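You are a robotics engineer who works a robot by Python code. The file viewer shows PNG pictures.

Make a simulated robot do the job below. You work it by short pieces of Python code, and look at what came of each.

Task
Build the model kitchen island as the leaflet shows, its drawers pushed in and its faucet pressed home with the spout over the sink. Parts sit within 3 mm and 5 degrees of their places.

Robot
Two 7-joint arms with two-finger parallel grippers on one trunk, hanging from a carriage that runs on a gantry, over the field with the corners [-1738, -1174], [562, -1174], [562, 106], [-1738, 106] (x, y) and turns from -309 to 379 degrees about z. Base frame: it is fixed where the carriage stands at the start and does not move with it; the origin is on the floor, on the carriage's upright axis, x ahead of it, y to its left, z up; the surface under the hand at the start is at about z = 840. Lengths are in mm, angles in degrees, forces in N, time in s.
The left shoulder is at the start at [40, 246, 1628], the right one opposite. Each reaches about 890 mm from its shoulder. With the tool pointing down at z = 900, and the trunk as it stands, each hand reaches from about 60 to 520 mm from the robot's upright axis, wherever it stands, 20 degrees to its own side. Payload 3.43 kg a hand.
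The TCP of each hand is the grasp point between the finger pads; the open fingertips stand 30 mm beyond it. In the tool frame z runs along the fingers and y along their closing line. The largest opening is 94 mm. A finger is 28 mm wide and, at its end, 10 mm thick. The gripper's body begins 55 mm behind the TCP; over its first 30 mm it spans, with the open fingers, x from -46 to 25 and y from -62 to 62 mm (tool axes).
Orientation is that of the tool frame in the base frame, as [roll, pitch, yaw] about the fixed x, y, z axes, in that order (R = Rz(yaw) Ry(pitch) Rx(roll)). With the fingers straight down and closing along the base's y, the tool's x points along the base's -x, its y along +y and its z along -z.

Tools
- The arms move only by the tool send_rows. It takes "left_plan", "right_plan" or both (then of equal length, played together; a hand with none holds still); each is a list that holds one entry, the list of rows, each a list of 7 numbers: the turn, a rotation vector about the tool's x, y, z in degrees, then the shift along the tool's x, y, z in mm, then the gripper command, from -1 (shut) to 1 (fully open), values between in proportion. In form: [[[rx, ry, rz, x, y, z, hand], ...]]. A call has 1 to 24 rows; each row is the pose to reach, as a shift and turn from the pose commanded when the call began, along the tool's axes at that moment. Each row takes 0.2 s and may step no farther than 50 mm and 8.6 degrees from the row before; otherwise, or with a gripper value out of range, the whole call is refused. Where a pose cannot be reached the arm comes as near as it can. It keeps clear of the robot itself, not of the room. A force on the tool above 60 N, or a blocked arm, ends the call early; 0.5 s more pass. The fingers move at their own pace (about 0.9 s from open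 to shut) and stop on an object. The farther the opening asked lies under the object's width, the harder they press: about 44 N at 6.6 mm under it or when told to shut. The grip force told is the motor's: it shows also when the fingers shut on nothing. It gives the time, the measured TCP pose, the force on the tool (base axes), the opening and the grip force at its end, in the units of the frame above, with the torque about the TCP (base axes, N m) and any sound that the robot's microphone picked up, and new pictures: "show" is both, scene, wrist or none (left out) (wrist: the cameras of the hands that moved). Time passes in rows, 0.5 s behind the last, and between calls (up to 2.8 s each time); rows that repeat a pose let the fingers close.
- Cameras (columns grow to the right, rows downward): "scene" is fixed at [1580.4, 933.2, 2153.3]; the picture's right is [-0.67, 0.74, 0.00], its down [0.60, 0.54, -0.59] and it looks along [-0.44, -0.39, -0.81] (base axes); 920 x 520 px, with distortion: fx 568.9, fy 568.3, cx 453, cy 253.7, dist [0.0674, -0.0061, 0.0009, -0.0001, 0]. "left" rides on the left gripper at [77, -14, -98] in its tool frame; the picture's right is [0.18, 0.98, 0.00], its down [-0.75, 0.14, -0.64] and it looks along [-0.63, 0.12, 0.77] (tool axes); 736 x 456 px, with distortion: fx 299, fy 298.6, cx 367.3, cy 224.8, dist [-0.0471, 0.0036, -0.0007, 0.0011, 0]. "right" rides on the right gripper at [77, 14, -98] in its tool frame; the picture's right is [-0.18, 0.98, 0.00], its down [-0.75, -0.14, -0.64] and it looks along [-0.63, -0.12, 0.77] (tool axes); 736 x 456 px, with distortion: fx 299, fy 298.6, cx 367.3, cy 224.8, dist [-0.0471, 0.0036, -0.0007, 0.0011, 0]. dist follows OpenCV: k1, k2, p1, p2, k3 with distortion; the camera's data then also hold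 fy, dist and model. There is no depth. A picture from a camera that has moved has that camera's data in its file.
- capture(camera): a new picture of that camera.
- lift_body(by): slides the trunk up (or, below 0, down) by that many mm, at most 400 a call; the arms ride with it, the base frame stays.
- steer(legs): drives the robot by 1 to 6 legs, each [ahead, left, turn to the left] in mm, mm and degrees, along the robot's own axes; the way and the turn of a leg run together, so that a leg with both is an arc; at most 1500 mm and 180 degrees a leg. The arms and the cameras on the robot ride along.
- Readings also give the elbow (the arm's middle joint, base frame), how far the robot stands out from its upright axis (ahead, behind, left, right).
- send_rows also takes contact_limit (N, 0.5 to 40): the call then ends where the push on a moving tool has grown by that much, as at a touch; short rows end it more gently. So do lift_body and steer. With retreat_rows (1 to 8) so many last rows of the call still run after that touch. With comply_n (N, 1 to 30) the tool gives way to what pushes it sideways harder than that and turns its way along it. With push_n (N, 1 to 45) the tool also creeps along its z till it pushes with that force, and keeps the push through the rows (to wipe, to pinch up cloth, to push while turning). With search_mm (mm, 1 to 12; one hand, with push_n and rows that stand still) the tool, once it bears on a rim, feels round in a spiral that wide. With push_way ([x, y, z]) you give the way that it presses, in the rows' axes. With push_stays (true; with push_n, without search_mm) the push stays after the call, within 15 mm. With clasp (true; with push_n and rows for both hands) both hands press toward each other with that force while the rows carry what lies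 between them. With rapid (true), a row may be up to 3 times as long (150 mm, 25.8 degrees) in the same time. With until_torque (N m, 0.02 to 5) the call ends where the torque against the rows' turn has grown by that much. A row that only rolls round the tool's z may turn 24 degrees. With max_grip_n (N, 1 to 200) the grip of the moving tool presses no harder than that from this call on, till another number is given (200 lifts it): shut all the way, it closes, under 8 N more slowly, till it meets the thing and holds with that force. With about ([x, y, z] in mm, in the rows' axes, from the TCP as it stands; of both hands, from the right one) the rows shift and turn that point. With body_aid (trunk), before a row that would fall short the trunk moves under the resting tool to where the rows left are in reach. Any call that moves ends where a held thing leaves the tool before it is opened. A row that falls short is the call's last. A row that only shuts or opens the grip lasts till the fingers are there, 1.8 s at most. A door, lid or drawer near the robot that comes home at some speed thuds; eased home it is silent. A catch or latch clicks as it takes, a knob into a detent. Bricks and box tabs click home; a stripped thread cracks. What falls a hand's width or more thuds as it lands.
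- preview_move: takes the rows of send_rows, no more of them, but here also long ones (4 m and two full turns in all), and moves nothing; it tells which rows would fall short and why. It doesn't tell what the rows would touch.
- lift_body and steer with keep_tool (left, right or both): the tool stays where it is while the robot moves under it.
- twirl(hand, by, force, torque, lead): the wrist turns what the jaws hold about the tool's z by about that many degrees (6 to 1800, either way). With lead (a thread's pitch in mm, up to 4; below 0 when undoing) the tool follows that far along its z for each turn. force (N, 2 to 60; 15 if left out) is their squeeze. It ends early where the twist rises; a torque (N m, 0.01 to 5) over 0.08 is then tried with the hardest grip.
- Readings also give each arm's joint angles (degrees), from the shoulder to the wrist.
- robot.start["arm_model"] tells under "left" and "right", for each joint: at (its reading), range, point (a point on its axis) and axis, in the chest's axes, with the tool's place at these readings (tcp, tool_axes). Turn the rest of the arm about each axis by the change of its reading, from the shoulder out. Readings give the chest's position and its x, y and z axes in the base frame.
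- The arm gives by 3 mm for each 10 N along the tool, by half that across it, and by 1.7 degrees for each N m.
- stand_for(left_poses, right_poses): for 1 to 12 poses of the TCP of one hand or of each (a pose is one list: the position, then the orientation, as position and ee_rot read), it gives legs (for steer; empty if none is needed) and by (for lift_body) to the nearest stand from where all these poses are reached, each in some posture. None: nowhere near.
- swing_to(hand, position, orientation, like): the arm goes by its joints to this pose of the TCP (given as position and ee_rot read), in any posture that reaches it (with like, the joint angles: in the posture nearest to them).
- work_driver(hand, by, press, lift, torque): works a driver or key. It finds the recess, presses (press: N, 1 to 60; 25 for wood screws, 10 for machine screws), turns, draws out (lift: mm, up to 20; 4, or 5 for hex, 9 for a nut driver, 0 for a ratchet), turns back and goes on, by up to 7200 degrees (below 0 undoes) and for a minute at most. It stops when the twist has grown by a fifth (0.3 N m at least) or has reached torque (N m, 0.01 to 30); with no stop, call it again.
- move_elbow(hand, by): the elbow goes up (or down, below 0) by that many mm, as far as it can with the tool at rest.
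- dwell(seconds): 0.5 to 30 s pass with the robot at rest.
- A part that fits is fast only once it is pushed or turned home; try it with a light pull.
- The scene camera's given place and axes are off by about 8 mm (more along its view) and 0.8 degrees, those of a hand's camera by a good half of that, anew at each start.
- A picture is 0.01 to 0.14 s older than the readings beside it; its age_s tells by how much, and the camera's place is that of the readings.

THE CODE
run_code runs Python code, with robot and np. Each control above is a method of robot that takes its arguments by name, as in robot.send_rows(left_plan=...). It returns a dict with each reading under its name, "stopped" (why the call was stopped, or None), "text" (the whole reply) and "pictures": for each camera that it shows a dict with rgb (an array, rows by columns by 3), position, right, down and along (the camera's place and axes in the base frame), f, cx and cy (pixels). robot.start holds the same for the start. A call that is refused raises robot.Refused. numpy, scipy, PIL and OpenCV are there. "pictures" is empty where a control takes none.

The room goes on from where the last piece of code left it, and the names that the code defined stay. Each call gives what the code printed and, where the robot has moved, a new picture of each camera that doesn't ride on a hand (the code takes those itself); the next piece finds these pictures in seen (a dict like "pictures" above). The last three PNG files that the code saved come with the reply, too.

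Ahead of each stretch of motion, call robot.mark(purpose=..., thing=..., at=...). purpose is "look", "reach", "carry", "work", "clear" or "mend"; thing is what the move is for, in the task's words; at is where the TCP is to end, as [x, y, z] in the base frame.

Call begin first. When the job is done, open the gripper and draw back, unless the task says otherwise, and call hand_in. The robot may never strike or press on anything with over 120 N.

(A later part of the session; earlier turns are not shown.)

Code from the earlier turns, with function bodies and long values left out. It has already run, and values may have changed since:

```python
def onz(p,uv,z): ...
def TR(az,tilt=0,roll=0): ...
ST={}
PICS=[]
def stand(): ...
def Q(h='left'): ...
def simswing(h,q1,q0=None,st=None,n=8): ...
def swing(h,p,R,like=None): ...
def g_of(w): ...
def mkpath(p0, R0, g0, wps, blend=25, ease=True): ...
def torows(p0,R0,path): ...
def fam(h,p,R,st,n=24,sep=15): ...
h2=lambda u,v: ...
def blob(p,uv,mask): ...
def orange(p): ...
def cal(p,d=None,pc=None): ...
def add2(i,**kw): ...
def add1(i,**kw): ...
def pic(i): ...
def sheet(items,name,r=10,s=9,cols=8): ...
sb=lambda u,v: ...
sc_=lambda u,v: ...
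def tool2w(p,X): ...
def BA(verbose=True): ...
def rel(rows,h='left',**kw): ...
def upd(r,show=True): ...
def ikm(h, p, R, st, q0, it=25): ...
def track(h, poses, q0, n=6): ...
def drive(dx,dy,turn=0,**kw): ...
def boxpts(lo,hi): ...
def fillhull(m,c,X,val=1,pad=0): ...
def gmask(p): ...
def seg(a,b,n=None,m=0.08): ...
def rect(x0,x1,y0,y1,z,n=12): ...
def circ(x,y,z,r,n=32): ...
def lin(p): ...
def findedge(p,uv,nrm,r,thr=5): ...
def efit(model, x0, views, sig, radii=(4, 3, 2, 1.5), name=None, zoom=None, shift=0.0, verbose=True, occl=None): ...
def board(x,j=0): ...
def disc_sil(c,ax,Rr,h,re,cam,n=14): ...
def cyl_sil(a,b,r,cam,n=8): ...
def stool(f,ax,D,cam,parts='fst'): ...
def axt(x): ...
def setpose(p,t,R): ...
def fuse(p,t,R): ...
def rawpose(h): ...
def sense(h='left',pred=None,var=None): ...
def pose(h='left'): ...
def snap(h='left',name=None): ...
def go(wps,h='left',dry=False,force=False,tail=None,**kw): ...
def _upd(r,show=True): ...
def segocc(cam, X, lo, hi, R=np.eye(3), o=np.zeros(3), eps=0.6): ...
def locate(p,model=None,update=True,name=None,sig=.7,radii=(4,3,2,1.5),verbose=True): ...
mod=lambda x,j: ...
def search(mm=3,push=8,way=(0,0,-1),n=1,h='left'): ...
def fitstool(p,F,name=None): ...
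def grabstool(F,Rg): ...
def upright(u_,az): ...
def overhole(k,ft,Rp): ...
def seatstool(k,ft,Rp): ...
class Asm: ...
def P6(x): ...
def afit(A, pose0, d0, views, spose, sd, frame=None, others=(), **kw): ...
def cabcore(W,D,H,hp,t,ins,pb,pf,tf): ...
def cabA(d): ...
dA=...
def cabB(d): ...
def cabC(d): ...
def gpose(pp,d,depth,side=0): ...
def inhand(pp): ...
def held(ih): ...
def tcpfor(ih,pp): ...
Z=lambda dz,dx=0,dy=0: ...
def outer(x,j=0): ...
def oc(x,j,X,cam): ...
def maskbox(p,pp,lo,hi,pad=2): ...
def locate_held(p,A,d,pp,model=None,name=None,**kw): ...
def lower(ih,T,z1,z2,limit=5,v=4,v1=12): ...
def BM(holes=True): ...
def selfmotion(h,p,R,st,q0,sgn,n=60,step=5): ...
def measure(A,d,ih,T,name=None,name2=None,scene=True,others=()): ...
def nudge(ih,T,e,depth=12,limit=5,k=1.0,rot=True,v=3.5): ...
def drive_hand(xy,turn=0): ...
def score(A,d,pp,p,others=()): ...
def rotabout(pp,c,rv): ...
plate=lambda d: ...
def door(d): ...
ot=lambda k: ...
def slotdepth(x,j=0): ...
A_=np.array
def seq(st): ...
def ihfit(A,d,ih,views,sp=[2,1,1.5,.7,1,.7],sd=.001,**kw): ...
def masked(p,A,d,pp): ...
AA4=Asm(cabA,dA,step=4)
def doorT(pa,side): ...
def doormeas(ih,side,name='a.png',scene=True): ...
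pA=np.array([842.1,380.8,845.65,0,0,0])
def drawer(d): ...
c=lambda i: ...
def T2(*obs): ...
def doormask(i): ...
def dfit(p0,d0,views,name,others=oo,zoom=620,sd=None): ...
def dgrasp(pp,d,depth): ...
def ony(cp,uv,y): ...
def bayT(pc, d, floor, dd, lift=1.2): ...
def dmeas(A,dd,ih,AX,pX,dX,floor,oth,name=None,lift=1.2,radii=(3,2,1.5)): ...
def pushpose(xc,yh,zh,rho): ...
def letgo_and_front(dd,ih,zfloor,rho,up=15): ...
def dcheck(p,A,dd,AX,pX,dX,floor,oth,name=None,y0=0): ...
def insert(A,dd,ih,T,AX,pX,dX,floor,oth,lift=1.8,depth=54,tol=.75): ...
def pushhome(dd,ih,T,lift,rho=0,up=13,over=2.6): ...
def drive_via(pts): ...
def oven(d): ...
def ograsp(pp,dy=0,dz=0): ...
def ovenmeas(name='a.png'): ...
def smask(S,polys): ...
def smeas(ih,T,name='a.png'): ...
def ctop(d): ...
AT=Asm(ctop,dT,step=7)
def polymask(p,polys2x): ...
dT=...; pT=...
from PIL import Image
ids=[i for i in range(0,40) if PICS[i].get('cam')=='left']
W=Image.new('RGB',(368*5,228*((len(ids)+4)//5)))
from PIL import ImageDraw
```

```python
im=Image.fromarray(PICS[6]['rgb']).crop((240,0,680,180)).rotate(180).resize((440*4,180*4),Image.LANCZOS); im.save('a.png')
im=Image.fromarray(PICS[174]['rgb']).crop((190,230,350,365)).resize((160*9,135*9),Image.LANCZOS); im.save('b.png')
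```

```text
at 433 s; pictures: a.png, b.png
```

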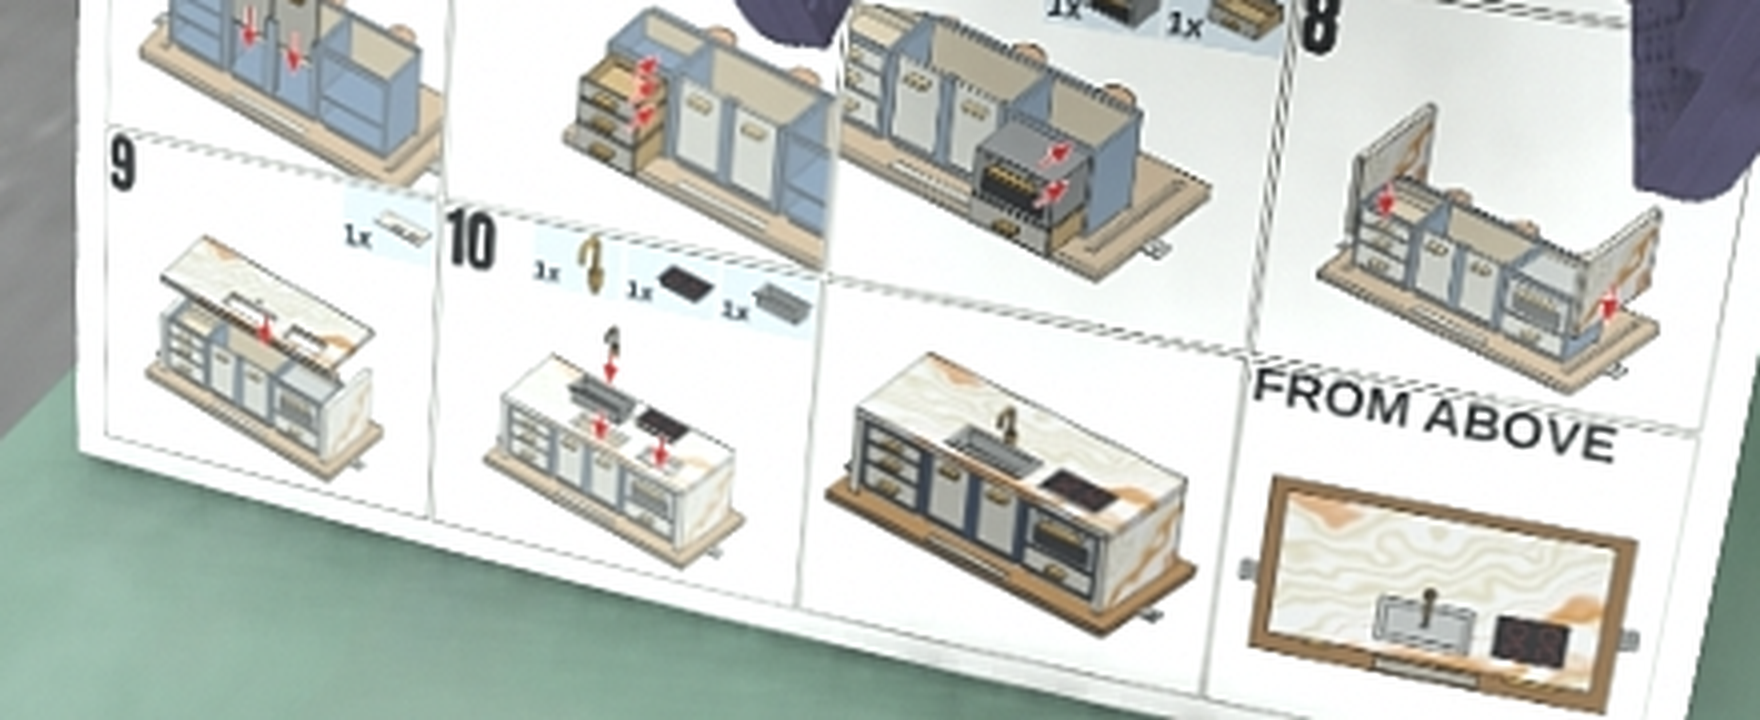

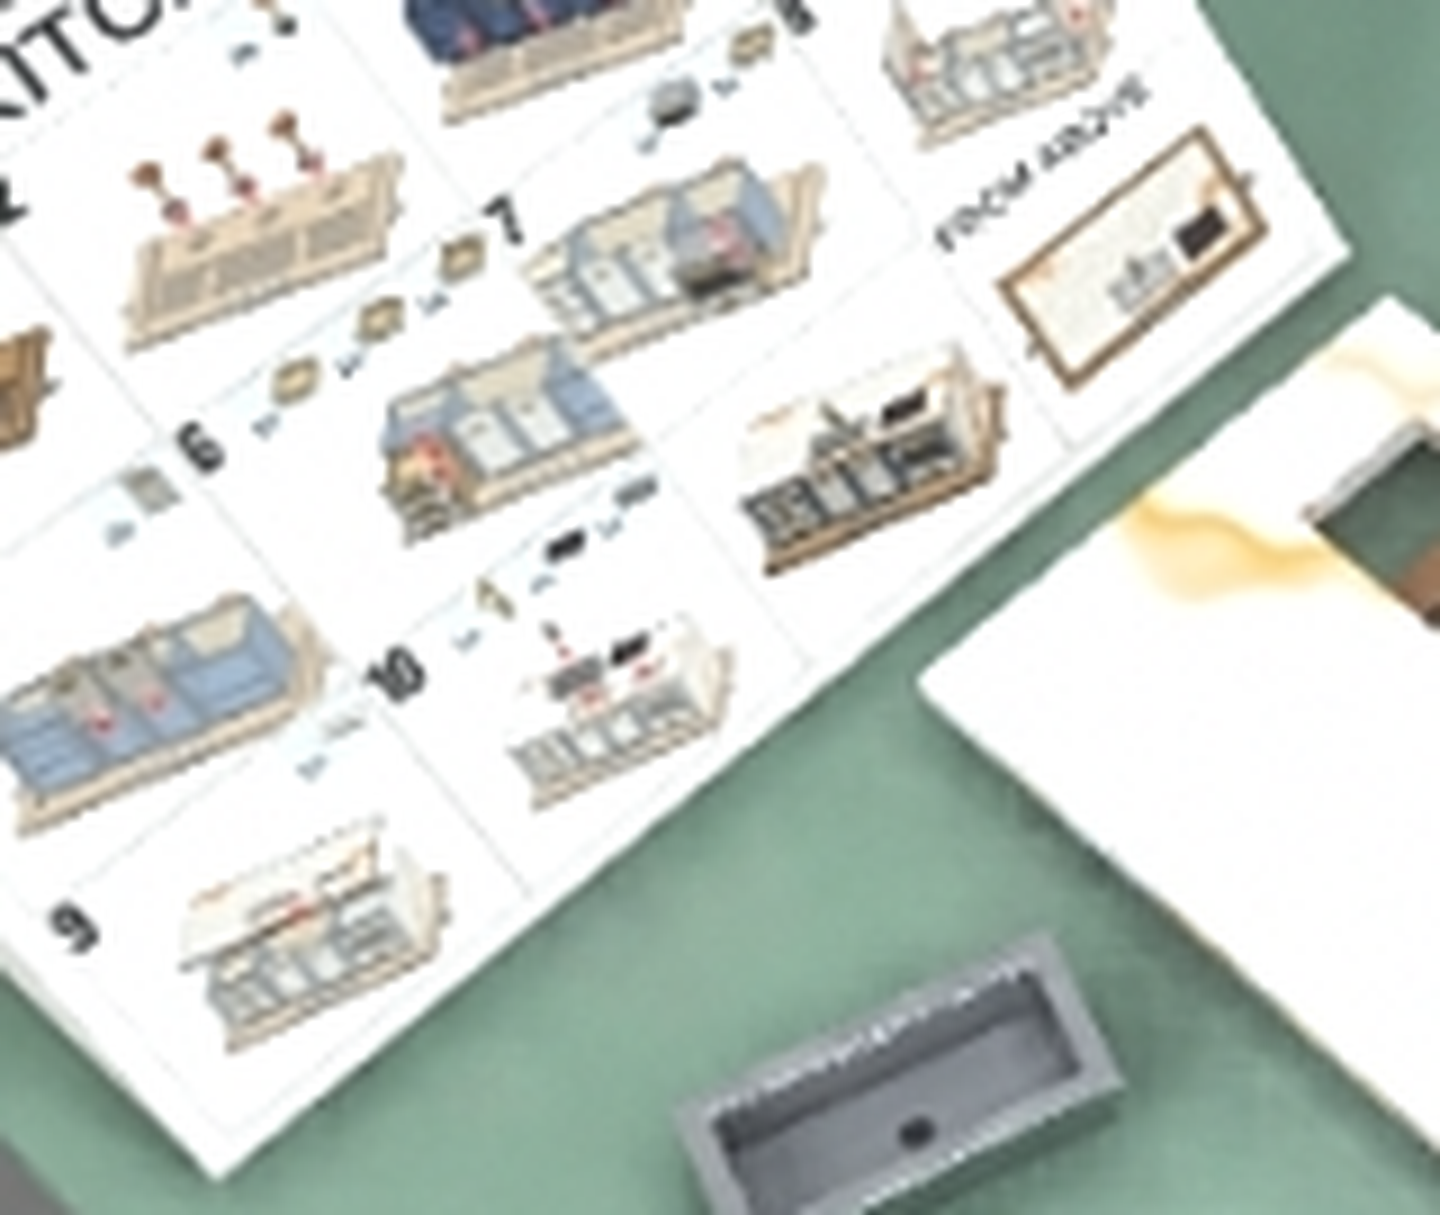

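```python
for b in AA4.fn(dA): print(np.round(np.array(b[0])+pA[:3],1),np.round(np.array(b[1])+pA[:3],1),b[2])
print(Q('left'), [j['range'] for j in robot.start['arm_model']['left']['joints']] if 'joints' in robot.start['arm_model']['left'] else robot.start['arm_model']['left'].keys())
t,R=pose(); s0=stand()
res=[]
for dx,dy in [(0,0),(30,0),(60,0),(60,30),(90,0),(90,30),(120,0),(60,-30)]:
  for ch in [1595,1545,1495,1445]:
    s=(s0[0]+dx,s0[1]+dy,s0[2],ch)
    P=[(t,R,s0),(A_([1105,280,1020]),TR(-90),s),(A_([1105,280,886]),TR(-90),s),(A_([1105,280,1040]),TR(-90),s),(A_([842,419,1040]),TR(-180),s),(A_([842,419,1005]),TR(-180),s)]
    w,o=track('left',P,Q('left'),4)
    print(dx,dy,ch,round(w,1),o[1][0].round(),o[-1][0].round())
```

```text
[775.5 344.2 845.6] [908.7 414.  868.7] 2
[767.5 335.9 868.7] [772.2 425.7 978. ] 1
[912.  335.9 868.7] [916.7 425.7 978. ] 1
[772.2 335.9 868.7] [912.  425.7 872.9] 1
[772.2 335.9 872.9] [912.  340.6 978. ] 3
[772.2 423.2 872.9] [777.1 425.7 978. ] 1
[907.1 423.2 872.9] [912.  425.7 978. ] 1
[834.3 423.2 872.9] [849.9 425.7 978. ] 1
[772.2 413.6 872.9] [777.1 416.  978. ] 1
[907.1 413.6 872.9] [912. 416. 978.] 1
[834.3 413.6 872.9] [849.9 416.  978. ] 1
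[839.1 416.  872.9] [845.1 423.2 978. ] 1
[  -4.6   83.3  -52.2   81.1  -33.4    0.9 -140.2] dict_keys(['at', 'range', 'point', 'axis', 'slides', 'tcp', 'tool_axes'])
0 0 1595 -113.8 [  26.   39. -129.    5.    1.   41. -104.] [ -12.   52. -145.    4.   74.   17. -153.]
0 0 1545 -141.3 [  38.   56. -108.   36.  -25.   24. -135.] [ -64.  116.  -32.  113.  -12.  -15. -170.]
0 0 1495 -125.9 [  41.   68. -100.   52.  -33.   15. -140.] [ -64.  127.  -44.  123.    6.  -21. -170.]
0 0 1445 -116.9 [  26.   75.  -70.   62.  -46.    6. -149.] [ -64.  133.  -44.  124.    3.  -17. -170.]
30 0 1595 -163.0 [  31.   47. -113.   24.  -15.   28. -126.] [ -64.  106.  -25.  111.  -21.  -19. -170.]
30 0 1545 -143.3 [  34.   62. -100.   48.  -26.   15. -137.] [ -64.  112.  -29.  116.  -20.  -21. -170.]
30 0 1495 -128.6 [  35.   72.  -94.   62.  -32.   10. -139.] [ -64.  125.  -41.  127.   -2.  -28. -170.]
30 0 1445 -120.3 [  20.   79.  -67.   71.  -42.    4. -144.] [ -64.  130.  -40.  129.   -6.  -26. -170.]
60 0 1595 -166.4 [  29.   54. -102.   39.  -20.   17. -133.] [ -64.  108.  -32.  118.  -14.  -26. -170.]
60 0 1545 -146.2 [  31.   66.  -98.   57.  -25.   10. -136.] [ -64.  108.  -26.  120.  -26.  -29. -170.]
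60 0 1495 -131.2 [  29.   75.  -88.   69.  -31.    5. -138.] [ -64.  120.  -37.  129.  -11.  -34. -170.]
60 0 1445 -122.7 [  19.   83.  -72.   79.  -37.    2. -139.] [ -64.  124.  -36.  133.  -16.  -35. -170.]
60 30 1595 -158.8 [  31.   54. -101.   42.  -22.   14. -133.] [ -64.  102.  -20.  117.  -30.  -27. -170.]
60 30 1545 -136.6 [  33.   65.  -97.   59.  -27.    7. -135.] [ -64.  107.  -22.  122.  -30.  -31. -170.]
60 30 1495 -120.3 [  31.   74.  -88.   71.  -34.    2. -137.] [ -64.  121.  -34.  132.  -13.  -35. -170.]
60 30 1445 -111.3 [  23.   81.  -73.   80.  -40.   -1. -137.] [ -64.  125.  -32.  135.  -18.  -36. -170.]
90 0 1595 -168.9 [  27.   59. -100.   49.  -18.   11. -133.] [ -64.  105.  -31.  121.  -18.  -32. -170.]
90 0 1545 -147.6 [  26.   69.  -92.   65.  -24.    4. -136.] [ -64.  109.  -32.  127.  -20.  -37. -170.]
90 0 1495 -132.9 [  23.   78.  -84.   76.  -29.    1. -137.] [ -64.  115.  -34.  133.  -20.  -42. -170.]
90 0 1445 -124.1 [  15.   85.  -72.   86.  -33.   -1. -136.] [ -64.  116.  -32.  136.  -27.  -44. -170.]
90 30 1595 -161.8 [  29.   58.  -99.   51.  -21.    8. -133.] [ -64.  105.  -28.  123.  -20.  -33. -170.]
90 30 1545 -139.1 [  28.   68.  -91.   66.  -27.    2. -135.] [ -64.  108.  -26.  128.  -26.  -37. -170.]
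90 30 1495 -121.9 [  25.   76.  -83.   77.  -32.   -2. -136.] [ -64.  115.  -30.  134.  -23.  -42. -170.]
90 30 1445 -112.3 [  19.   83.  -73.   87.  -36.   -4. -134.] [ -64.  116.  -28.  138.  -29.  -45. -170.]
120 0 1595 -172.5 [  22.   62.  -95.   57.  -18.    5. -134.] [ -64.   99.  -28.  122.  -27.  -37. -170.]
120 0 1545 -150.7 [  20.   71.  -87.   71.  -23.   -0. -136.] [ -64.  101.  -27.  128.  -33.  -44. -170.]
120 0 1495 -134.2 [  16.   80.  -79.   82.  -27.   -3. -136.] [ -64.  106.  -30.  135.  -31.  -50. -170.]
120 0 1445 -124.6 [   8.   87.  -69.   91.  -29.   -4. -134.] [ -64.  106.  -28.  139.  -39.  -53. -170.]
60 -30 1595 -173.5 [  27.   54. -106.   36.  -15.   21. -131.] [ -64.  107.  -36.  115.  -10.  -24. -170.]
60 -30 1545 -154.7 [  29.   67.  -99.   55.  -22.   13. -136.] [ -64.  108.  -29.  117.  -23.  -25. -170.]
60 -30 1495 -141.4 [  27.   76.  -89.   67.  -28.    8. -139.] [ -64.  120.  -41.  127.   -7.  -33. -170.]
60 -30 1445 -133.8 [  14.   84.  -70.   77.  -34.    5. -141.] [ -64.  123.  -40.  131.  -12.  -34. -170.]
at 433 s; pictures: none, as the robot has not moved
```

```python
for dx,dy in [(0,0),(30,0),(60,0),(60,30),(90,0)]:
  for ch in [1595,1545,1495]:
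    s=(s0[0]+dx,s0[1]+dy,s0[2],ch)
    P=[(t,R,s0),(A_([1060,290,1030]),TR(0),s),(A_([1105,280,1000]),TR(90),s),(A_([1105,280,886]),TR(90),s),(A_([1105,280,1040]),TR(90),s),(A_([842,419,1040]),TR(0),s),(A_([842,419,1005]),TR(0),s)]
    w,o=track('left',P,Q('left'),4)
    print(dx,dy,ch,round(w,1),o[2][0].round(),o[-1][0].round())
print(robot.start['arm_model']['left']['range'])
```

```text
0 0 1595 -13.8 [  33.   45. -132.   20.   -1.   33.   74.] [-12.  89. -85.  93.   7.  -5. -46.]
0 0 1545 27.8 [ 31.  54. -87.  30. -36.  19.  30.] [-13.  97. -86. 102.   9.  -5. -45.]
0 0 1495 29.9 [ 25.  66. -70.  49. -44.   8.  26.] [-13. 105. -88. 109.  12.  -4. -45.]
30 0 1595 17.9 [  29.   45. -104.   20.  -21.   28.   45.] [-14.  88. -87.  96.  11.  -8. -46.]
30 0 1545 34.1 [ 19.  60. -66.  43. -40.   7.  24.] [-14.  96. -90. 104.  13.  -8. -47.]
30 0 1495 27.2 [ 18.  71. -65.  59. -41.   4.  31.] [-14. 104. -92. 112.  16.  -7. -47.]
60 0 1595 31.7 [ 18.  52. -71.  34. -34.  10.  24.] [-18.  87. -87.  98.  15. -11. -48.]
60 0 1545 31.9 [ 12.  64. -61.  54. -37.   3.  28.] [-18.  95. -90. 107.  18. -11. -48.]
60 0 1495 24.9 [ 10.  74. -60.  68. -38.   1.  34.] [-16. 103. -94. 114.  20. -10. -50.]
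60 30 1595 34.6 [ 19.  52. -68.  37. -36.   6.  24.] [-14.  87. -87. 102.  11. -14. -48.]
60 30 1545 28.1 [ 15.  63. -64.  56. -38.   0.  30.] [-15.  95. -89. 110.  14. -15. -48.]
60 30 1495 21.0 [ 14.  72. -63.  70. -40.  -2.  36.] [-14. 103. -92. 118.  16. -14. -49.]
90 0 1595 38.1 [ 10.  56. -61.  46. -33.   3.  25.] [-19.  85. -89. 100.  19. -14. -49.]
90 0 1545 30.1 [  7.  67. -62.  63. -33.  -0.  33.] [-20.  93. -92. 108.  22. -14. -51.]
90 0 1495 23.1 [  6.  76. -61.  75. -34.  -1.  38.] [-19. 101. -95. 116.  25. -13. -52.]
[[-66.0, 170.0], [-23.0, 147.0], [-147.0, 147.0], [2.0, 144.0], [-84.0, 84.0], [-115.0, 115.0], [-172.0, 172.0]]
at 433 s; pictures: none, as the robot has not moved
```

```python
robot.mark(purpose='reach',thing='countertop',at=[1105,281,883])
drive(78,0)
t,R=pose(); print(t)
go([dict(p=(t+A_([1105,281,945]))/2+[0,0,15],R=TR(0),g=g_of(42),w=8.2),dict(p=[1105,281,945],R=TR(90),g=g_of(46),w=8.2)])
print(Q('left'))
p=snap('left','a.png'); i0=len(PICS)-1
```

```text
t 434.7 stopped: None | L [1093.5, 304.6, 1023.7] [179.5, 0.2, -90.0] F [-0.3, -0.2, 0.0] w 36.0 0.1 q [-4.6, 83.3, -52.3, 81.1, -33.4, 0.9, -140.2] elb [956.4, 376.3, 1529.0]
   stand [ 505.2    5.1  -45.2 1594.6]
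[1093.7  304.5 1024.4]
t 439.9 stopped: None | L [1103.3, 282.4, 945.4] [179.9, 0.0, 89.7] F [1.4, 0.0, 0.2] w 46.0 0.0 q [-8.9, 59.4, -24.1, 59.1, -46.4, -10.6, 14.3] elb [907.0, 351.3, 1408.3]
   est [1103.3  282.6  944.9] err [-1.7  1.6 -0.1] [ 0.  -0.1 -0.2] T [0.0, -0.01, 0.02]
[ -8.9  59.4 -24.1  59.1 -46.4 -10.6  14.3]
pic 176 left
at 440 s; pictures: scene, a.png
```

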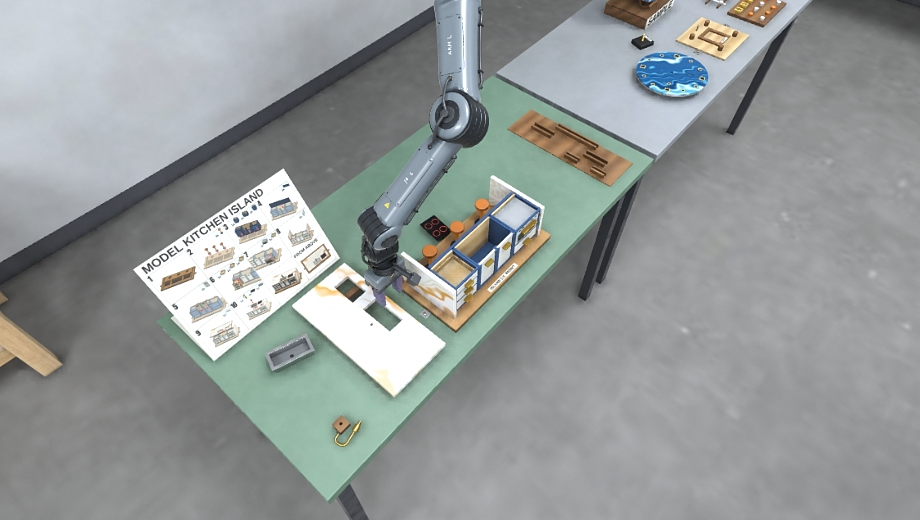

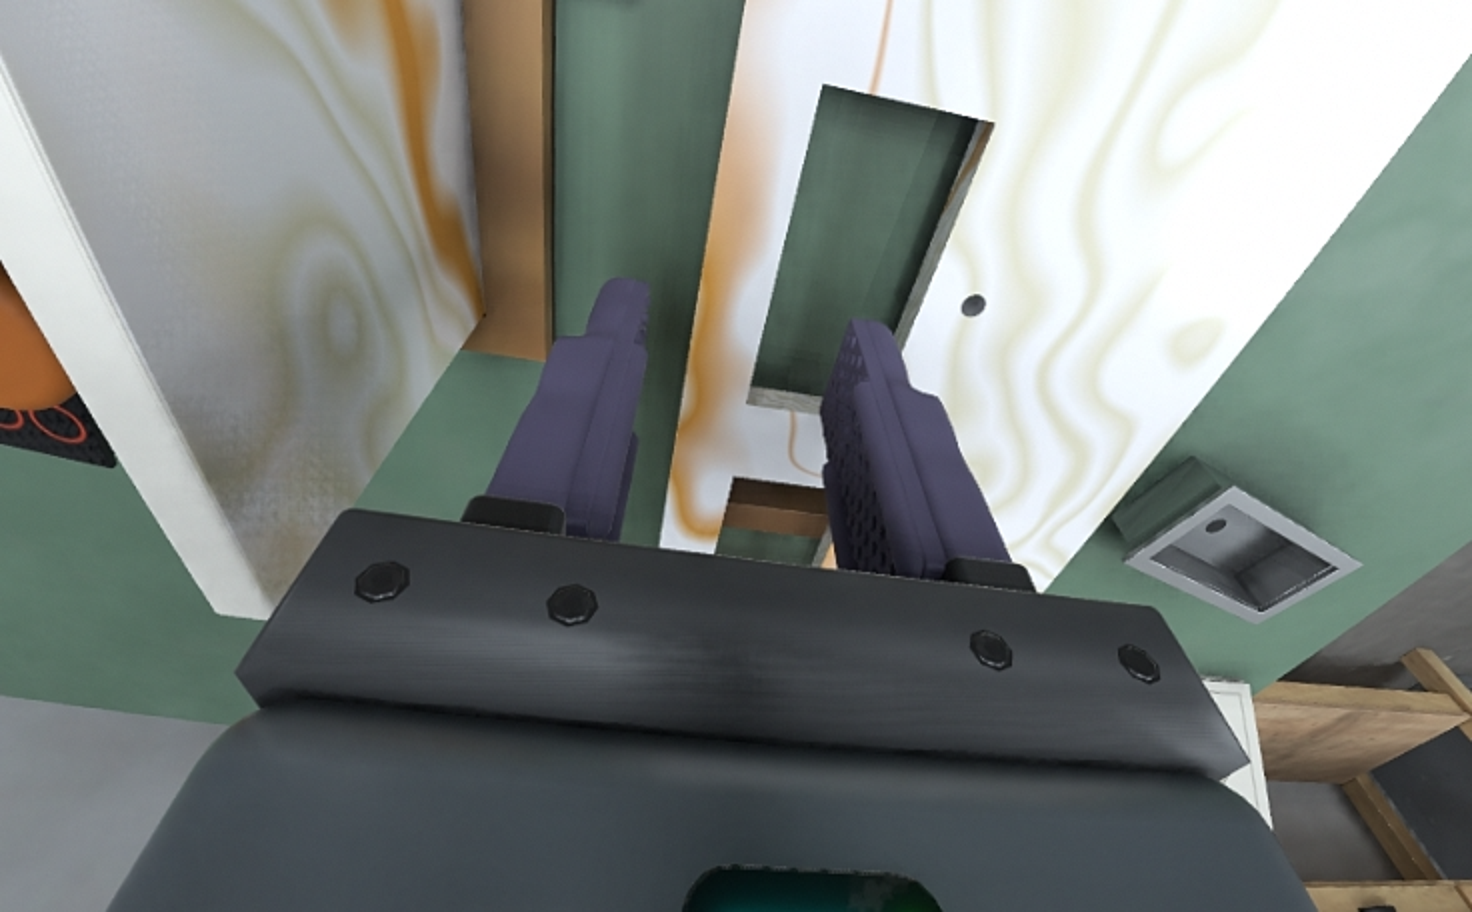

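```python
print(pT,dT)
pT2,dT2=afit(AT,pT,dT,[PICS[176]],[2,2,.3,.1,.1,1],[.01,.7,.5,.5,.5,.5,.5,.5,.5,.5,.5],name='a.png')
pT3,dT3=afit(AT,pT,dT,[PICS[176],PICS[175],PICS[166],PICS[172]],[2,2,1,.1,.1,1],[1,1,1,1,1,1,1,1,1,1,1],name='b.png',shift=.7)
print(onz(cal(PICS[176]),[[973/2-.25,305/2-.25]],869.3))
```

```text
[1185.6  275.4  858.    -0.2    0.1   89.9] [ 380.4  184.7   11.3 -150.1  -75.9   19.1   66.9  -40.2   59.7   22.9   69.3]
fit [1183.48, 276.05, 858.02, -0.18, 0.08, 89.81, 380.39, 183.79, 11.66, -150.14, -75.78, 18.6, 67.3, -40.79, 60.14, 22.46, 69.41]
sd  [0.21, 0.5, 0.28, 0.09, 0.07, 0.05, 0.01, 0.42, 0.28, 0.5, 0.43, 0.4, 0.25, 0.5, 0.49, 0.16, 0.19]
views [(135, 0.12, [-0.0, 0.0, -0.0])]
fit [1184.55, 276.11, 860.18, -0.23, 0.03, 89.83, 380.15, 183.26, 11.41, -150.14, -75.44, 18.48, 67.13, -40.49, 60.34, 22.51, 69.02]
sd  [0.35, 0.49, 0.63, 0.09, 0.06, 0.04, 0.89, 0.4, 0.19, 1.0, 0.63, 0.37, 0.25, 0.55, 0.44, 0.12, 0.18]
views [(135, 0.13, [-1.3, -0.1, -1.4]), (116, 0.17, [-0.1, 0.0, 0.3]), (108, 0.29, [0.5, -1.8, -0.2]), (116, 0.16, [-0.0, 0.1, 0.1])]
[[1177.6  286.   869.3]]
at 440 s; pictures: a.png, b.png
```

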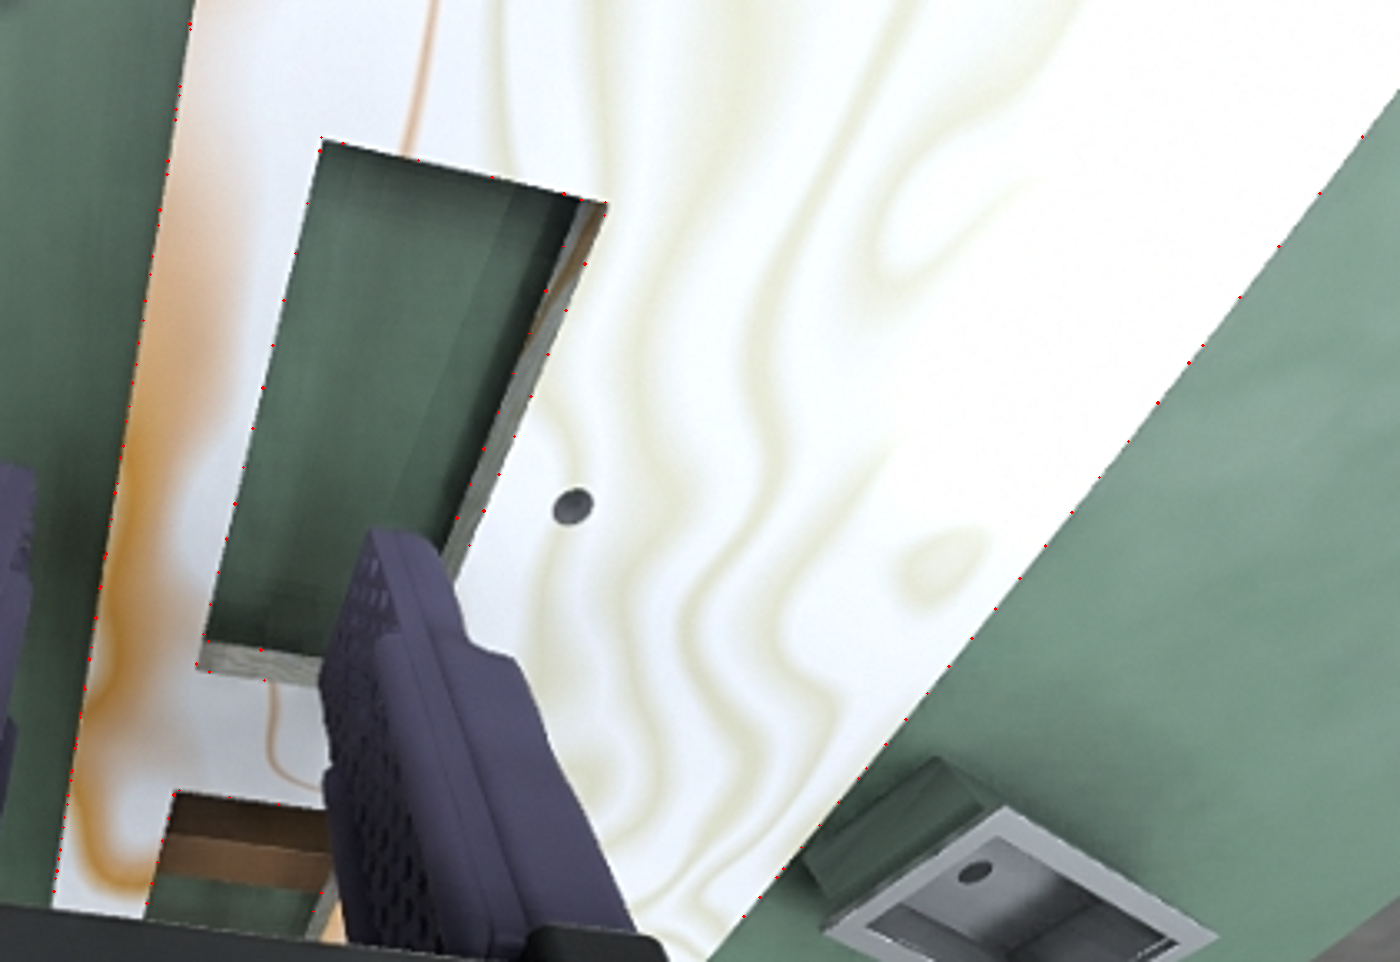

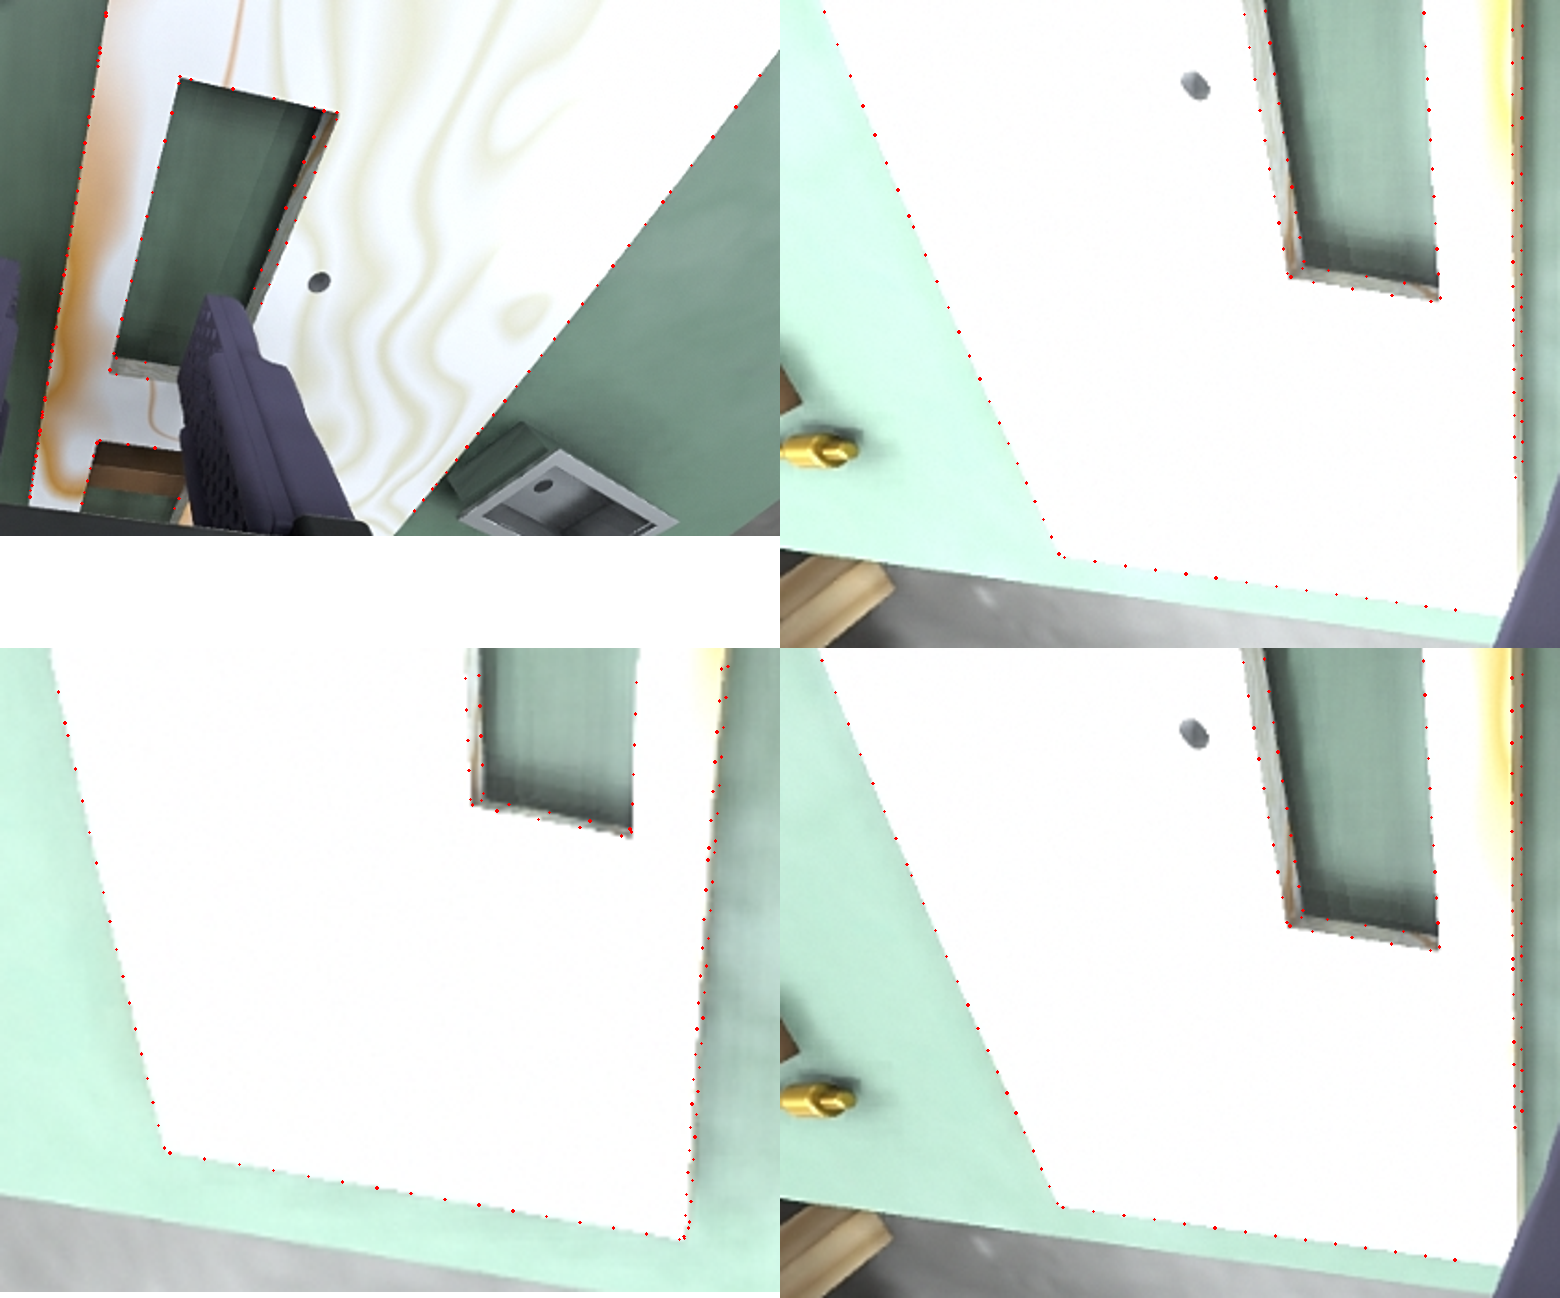

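```python
go([dict(p=[1102.9,281.8,905],R=TR(89.8),v=25),dict(p=[1102.9,281.8,884.5],v=12)])
assert np.linalg.norm(ST['left_contact_force'])<3
p=snap('left','a.png')
rel([[0,0,0,0,0,0,-1]])
p=snap('left','b.png')
ihT,_=ihfit(AT,dT2,inhand(pT2),[p],sp=[1.5,1.5,1.5,.5,.3,.7],name='c.png'); print(held(ihT))
```

```text
t 441.4 stopped: None | L [1103.3, 279.6, 881.7] [179.9, 0.0, 89.6] F [-0.2, 0.6, -0.6] w 46.0 0.0 q [4.3, 48.5, -31.7, 35.9, -42.7, -7.1, 1.5] elb [913.5, 290.2, 1360.0]
   est [1103.4  280.5  883.3] err [ 0.5 -1.3 -1.2] [ 0.1 -0.1 -0.1] T [-0.01, 0.01, 0.01]
pic 177 left
t 442.5 stopped: None | L [1103.6, 279.6, 881.7] [179.9, 0.0, 89.7] F [0.2, 0.0, -0.5] w 22.1 44.3 q [4.3, 48.5, -31.7, 35.9, -42.7, -7.1, 1.5] elb [913.5, 290.2, 1360.0]
    left_mean force : [-0.2, 0.07, 0.16]
   T [-0.01, -0.17, 0.02]
pic 178 left
fit [1184.49, 275.6, 857.39, -0.19, 0.04, 89.85, 380.39, 183.79, 11.66, -150.14, -75.78, 18.6, 67.3, -40.79, 60.14, 22.46, 69.41]
sd  [0.11, 0.13, 0.14, 0.07, 0.12, 0.11, 0.0, 0.0, 0.0, 0.0, 0.0, 0.0, 0.0, 0.0, 0.0, 0.0, 0.0]
views [(61, 0.18, [0.0, -0.0, -0.0])]
[1184.5  275.6  857.4   -0.2    0.    89.8]
at 443 s; pictures: scene, a.png, b.png, c.png
```

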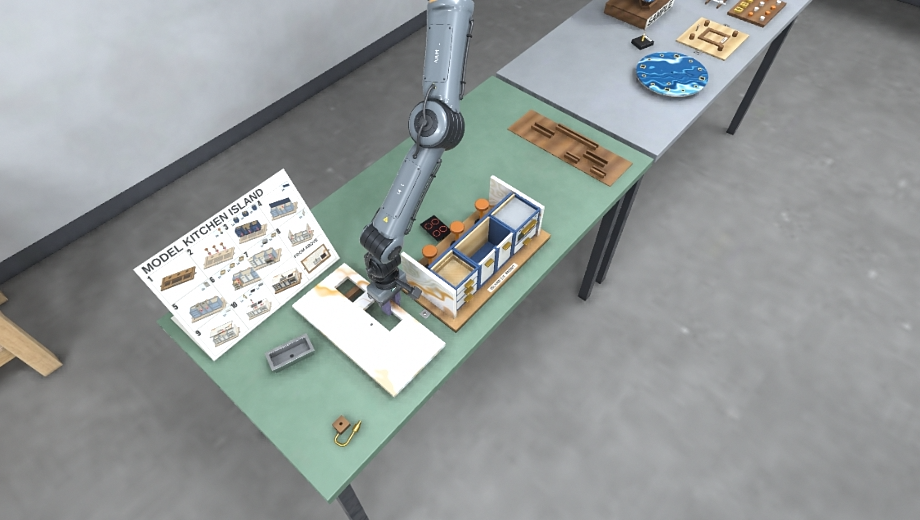

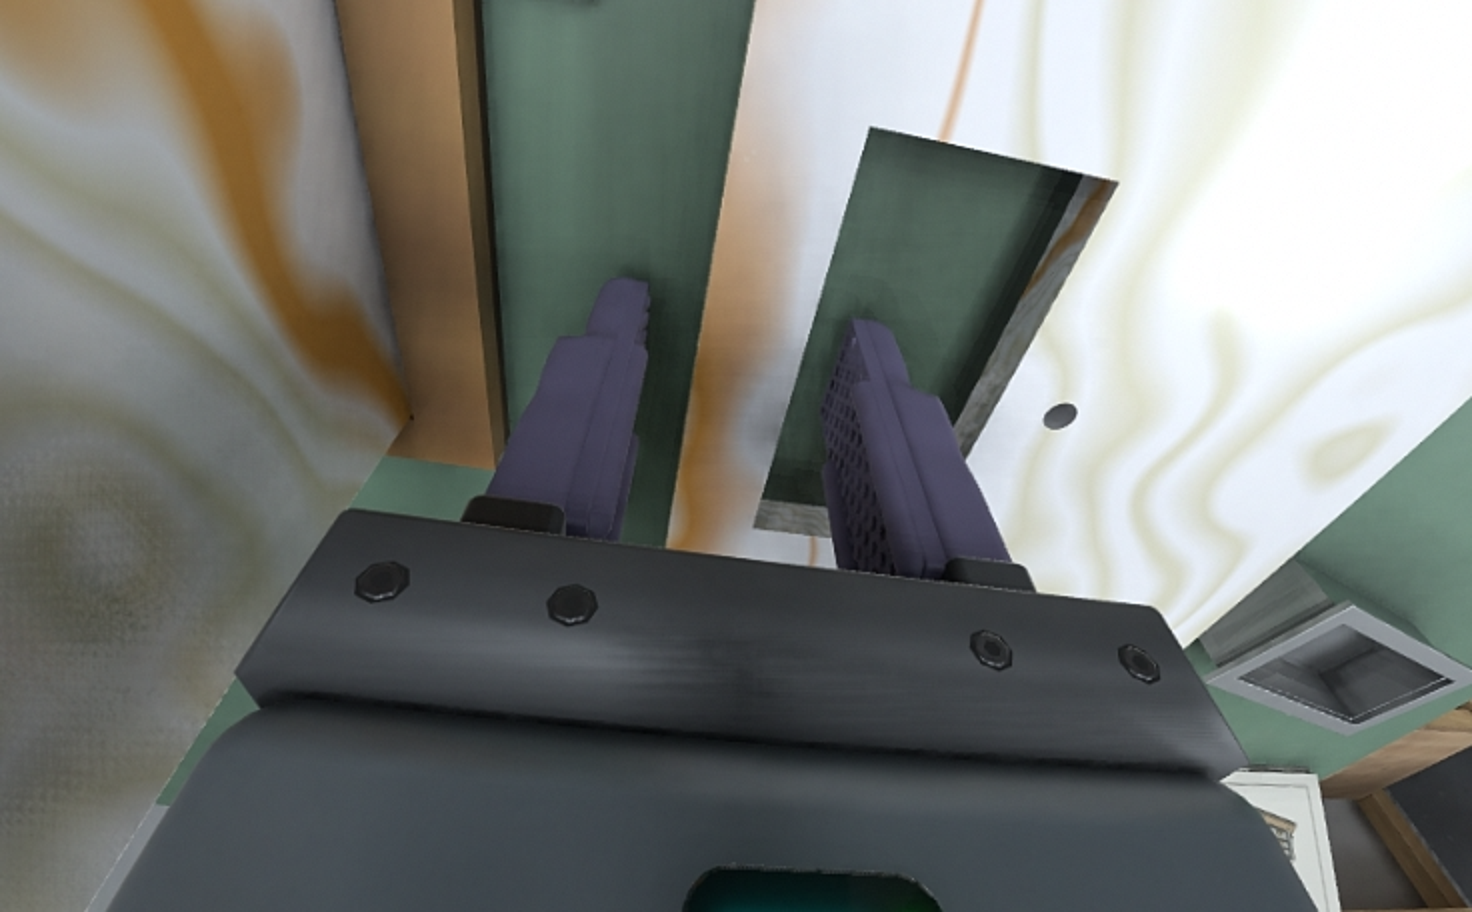

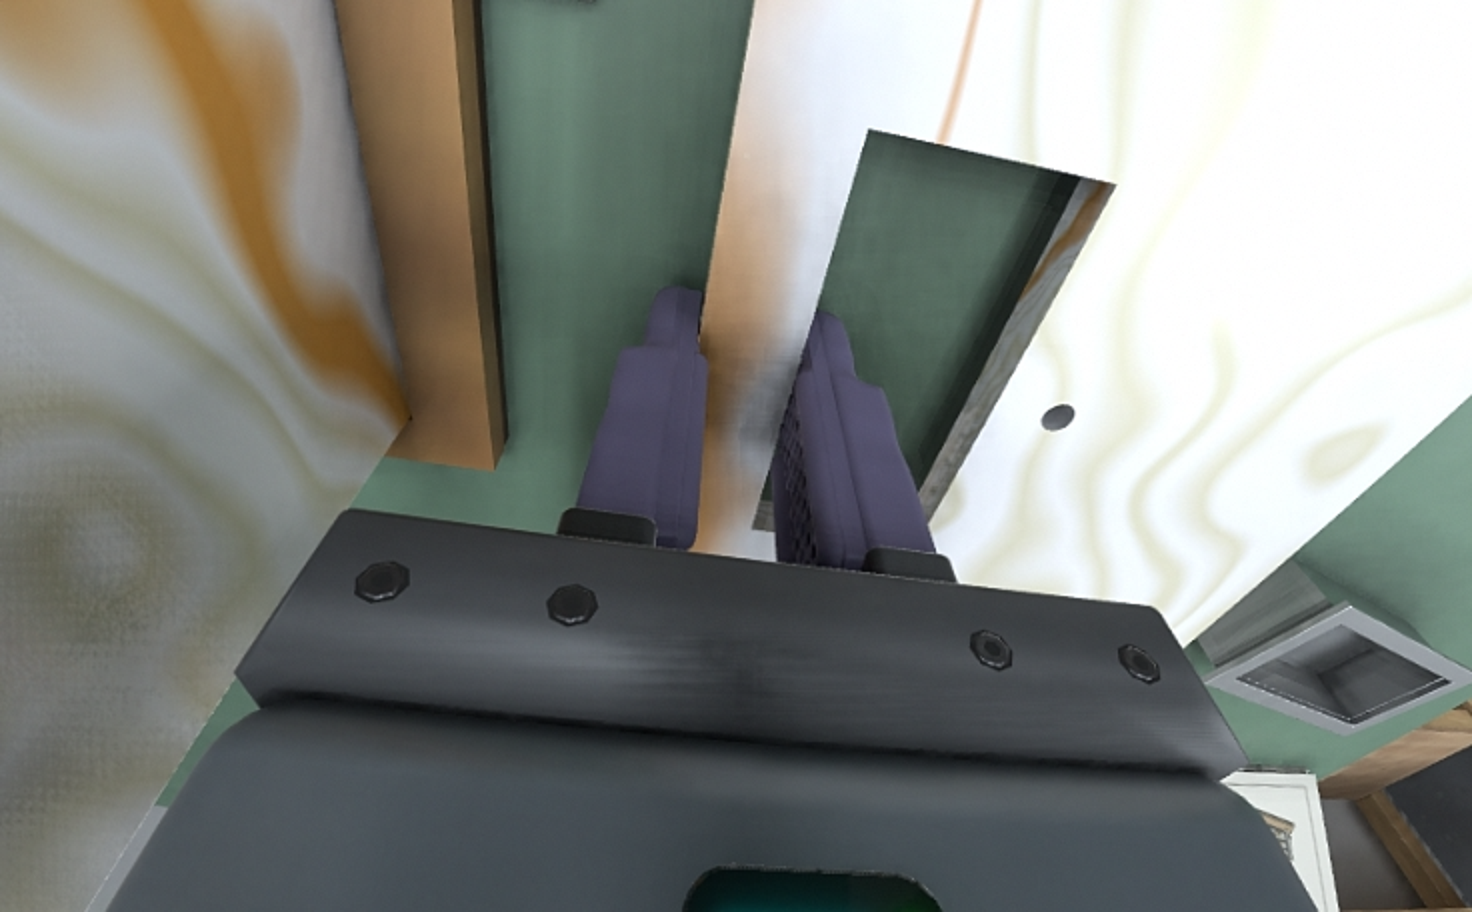

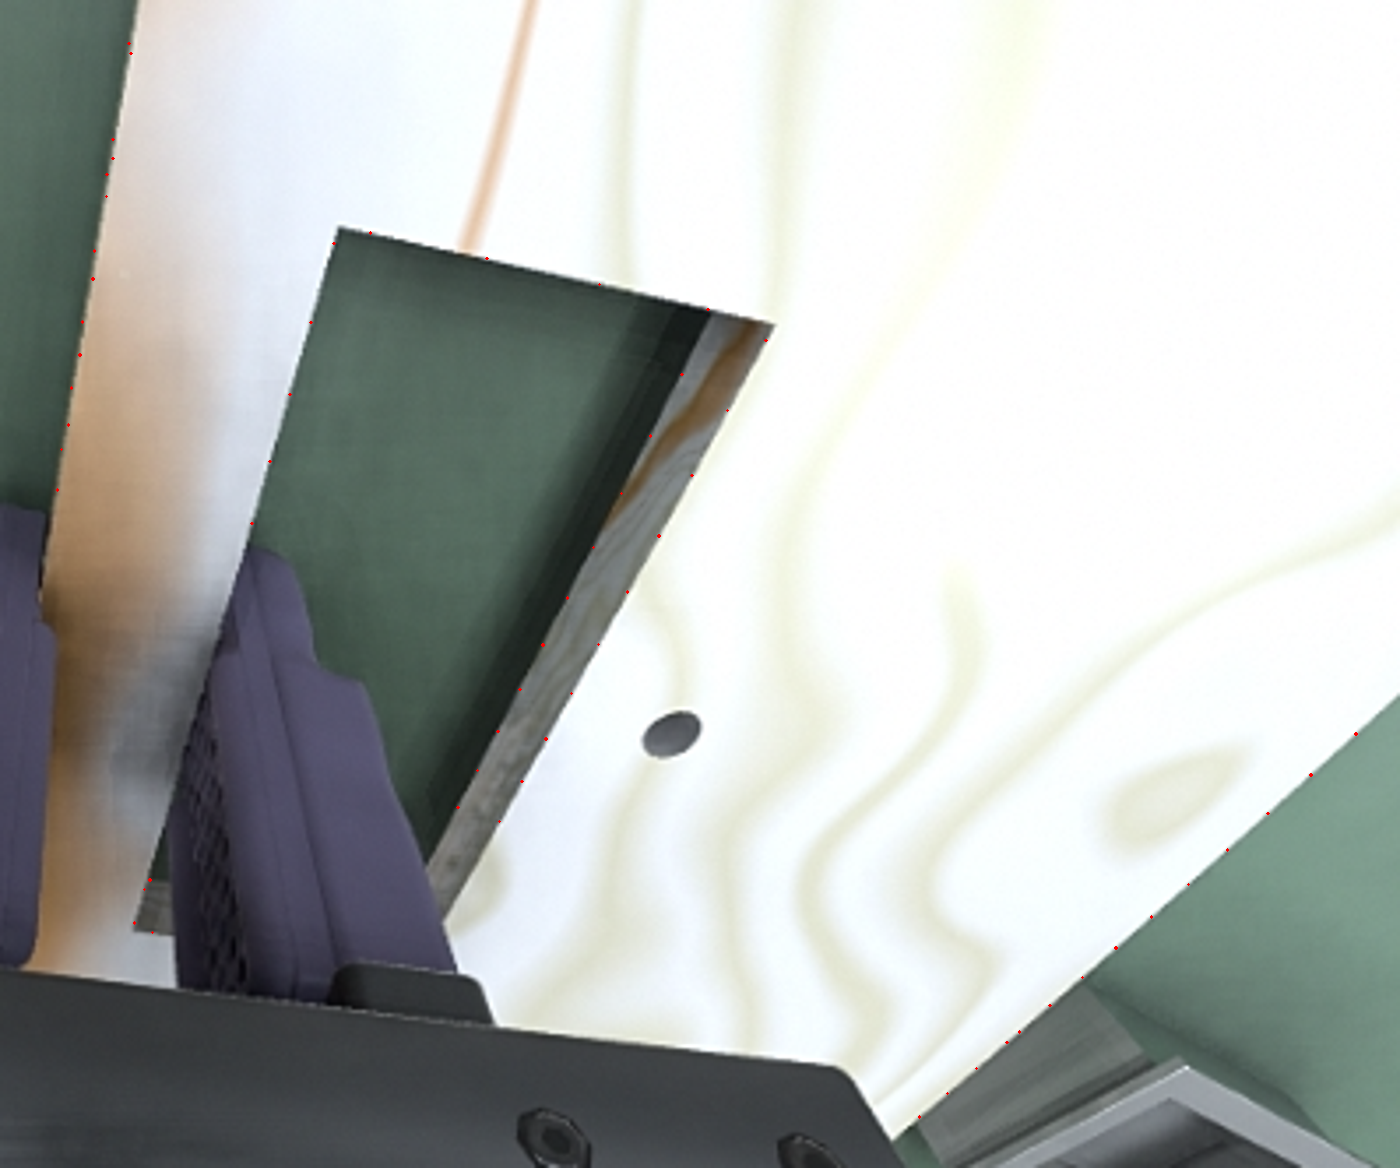

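```python
robot.mark(purpose='carry',thing='countertop',at=[838,419,1005])
t,R=pose()
go([dict(p=t+[0,0,8],v=5),dict(p=t+[0,0,35],v=12)])
p=snap('left','a.png')
ihT1,_=ihfit(AT,dT2,ihT,[p],sp=[1,1,3,2,1,.7],name='b.png',radii=(8,5,3,2,1.5)); print(held(ihT1),held(ihT))
```

```text
t 444.9 stopped: None | L [1104.0, 280.7, 920.9] [-179.8, 0.0, 89.8] F [0.5, 0.6, -5.4] w 22.1 43.6 q [-3.8, 55.3, -26.9, 51.0, -45.6, -9.7, 9.4] elb [908.2, 329.6, 1387.8]
   est [1104.1  281.4  920.4] err [0.2 1.5 2.7] [-0.1  0.3  0.1] T [-0.01, 0.5, -0.01]
pic 179 left
fit [1184.54, 277.0, 894.21, 0.39, 0.19, 89.81, 380.39, 183.79, 11.66, -150.14, -75.78, 18.6, 67.3, -40.79, 60.14, 22.46, 69.41]
sd  [0.11, 0.14, 0.15, 0.08, 0.14, 0.11, 0.0, 0.0, 0.0, 0.0, 0.0, 0.0, 0.0, 0.0, 0.0, 0.0, 0.0]
views [(60, 0.15, [0.0, -0.0, -0.0])]
[1184.5  277.   894.2    0.4    0.2   89.8] [1184.5  277.2  894.6    0.1    0.2   89.9]
at 445 s; pictures: scene, a.png, b.png
```

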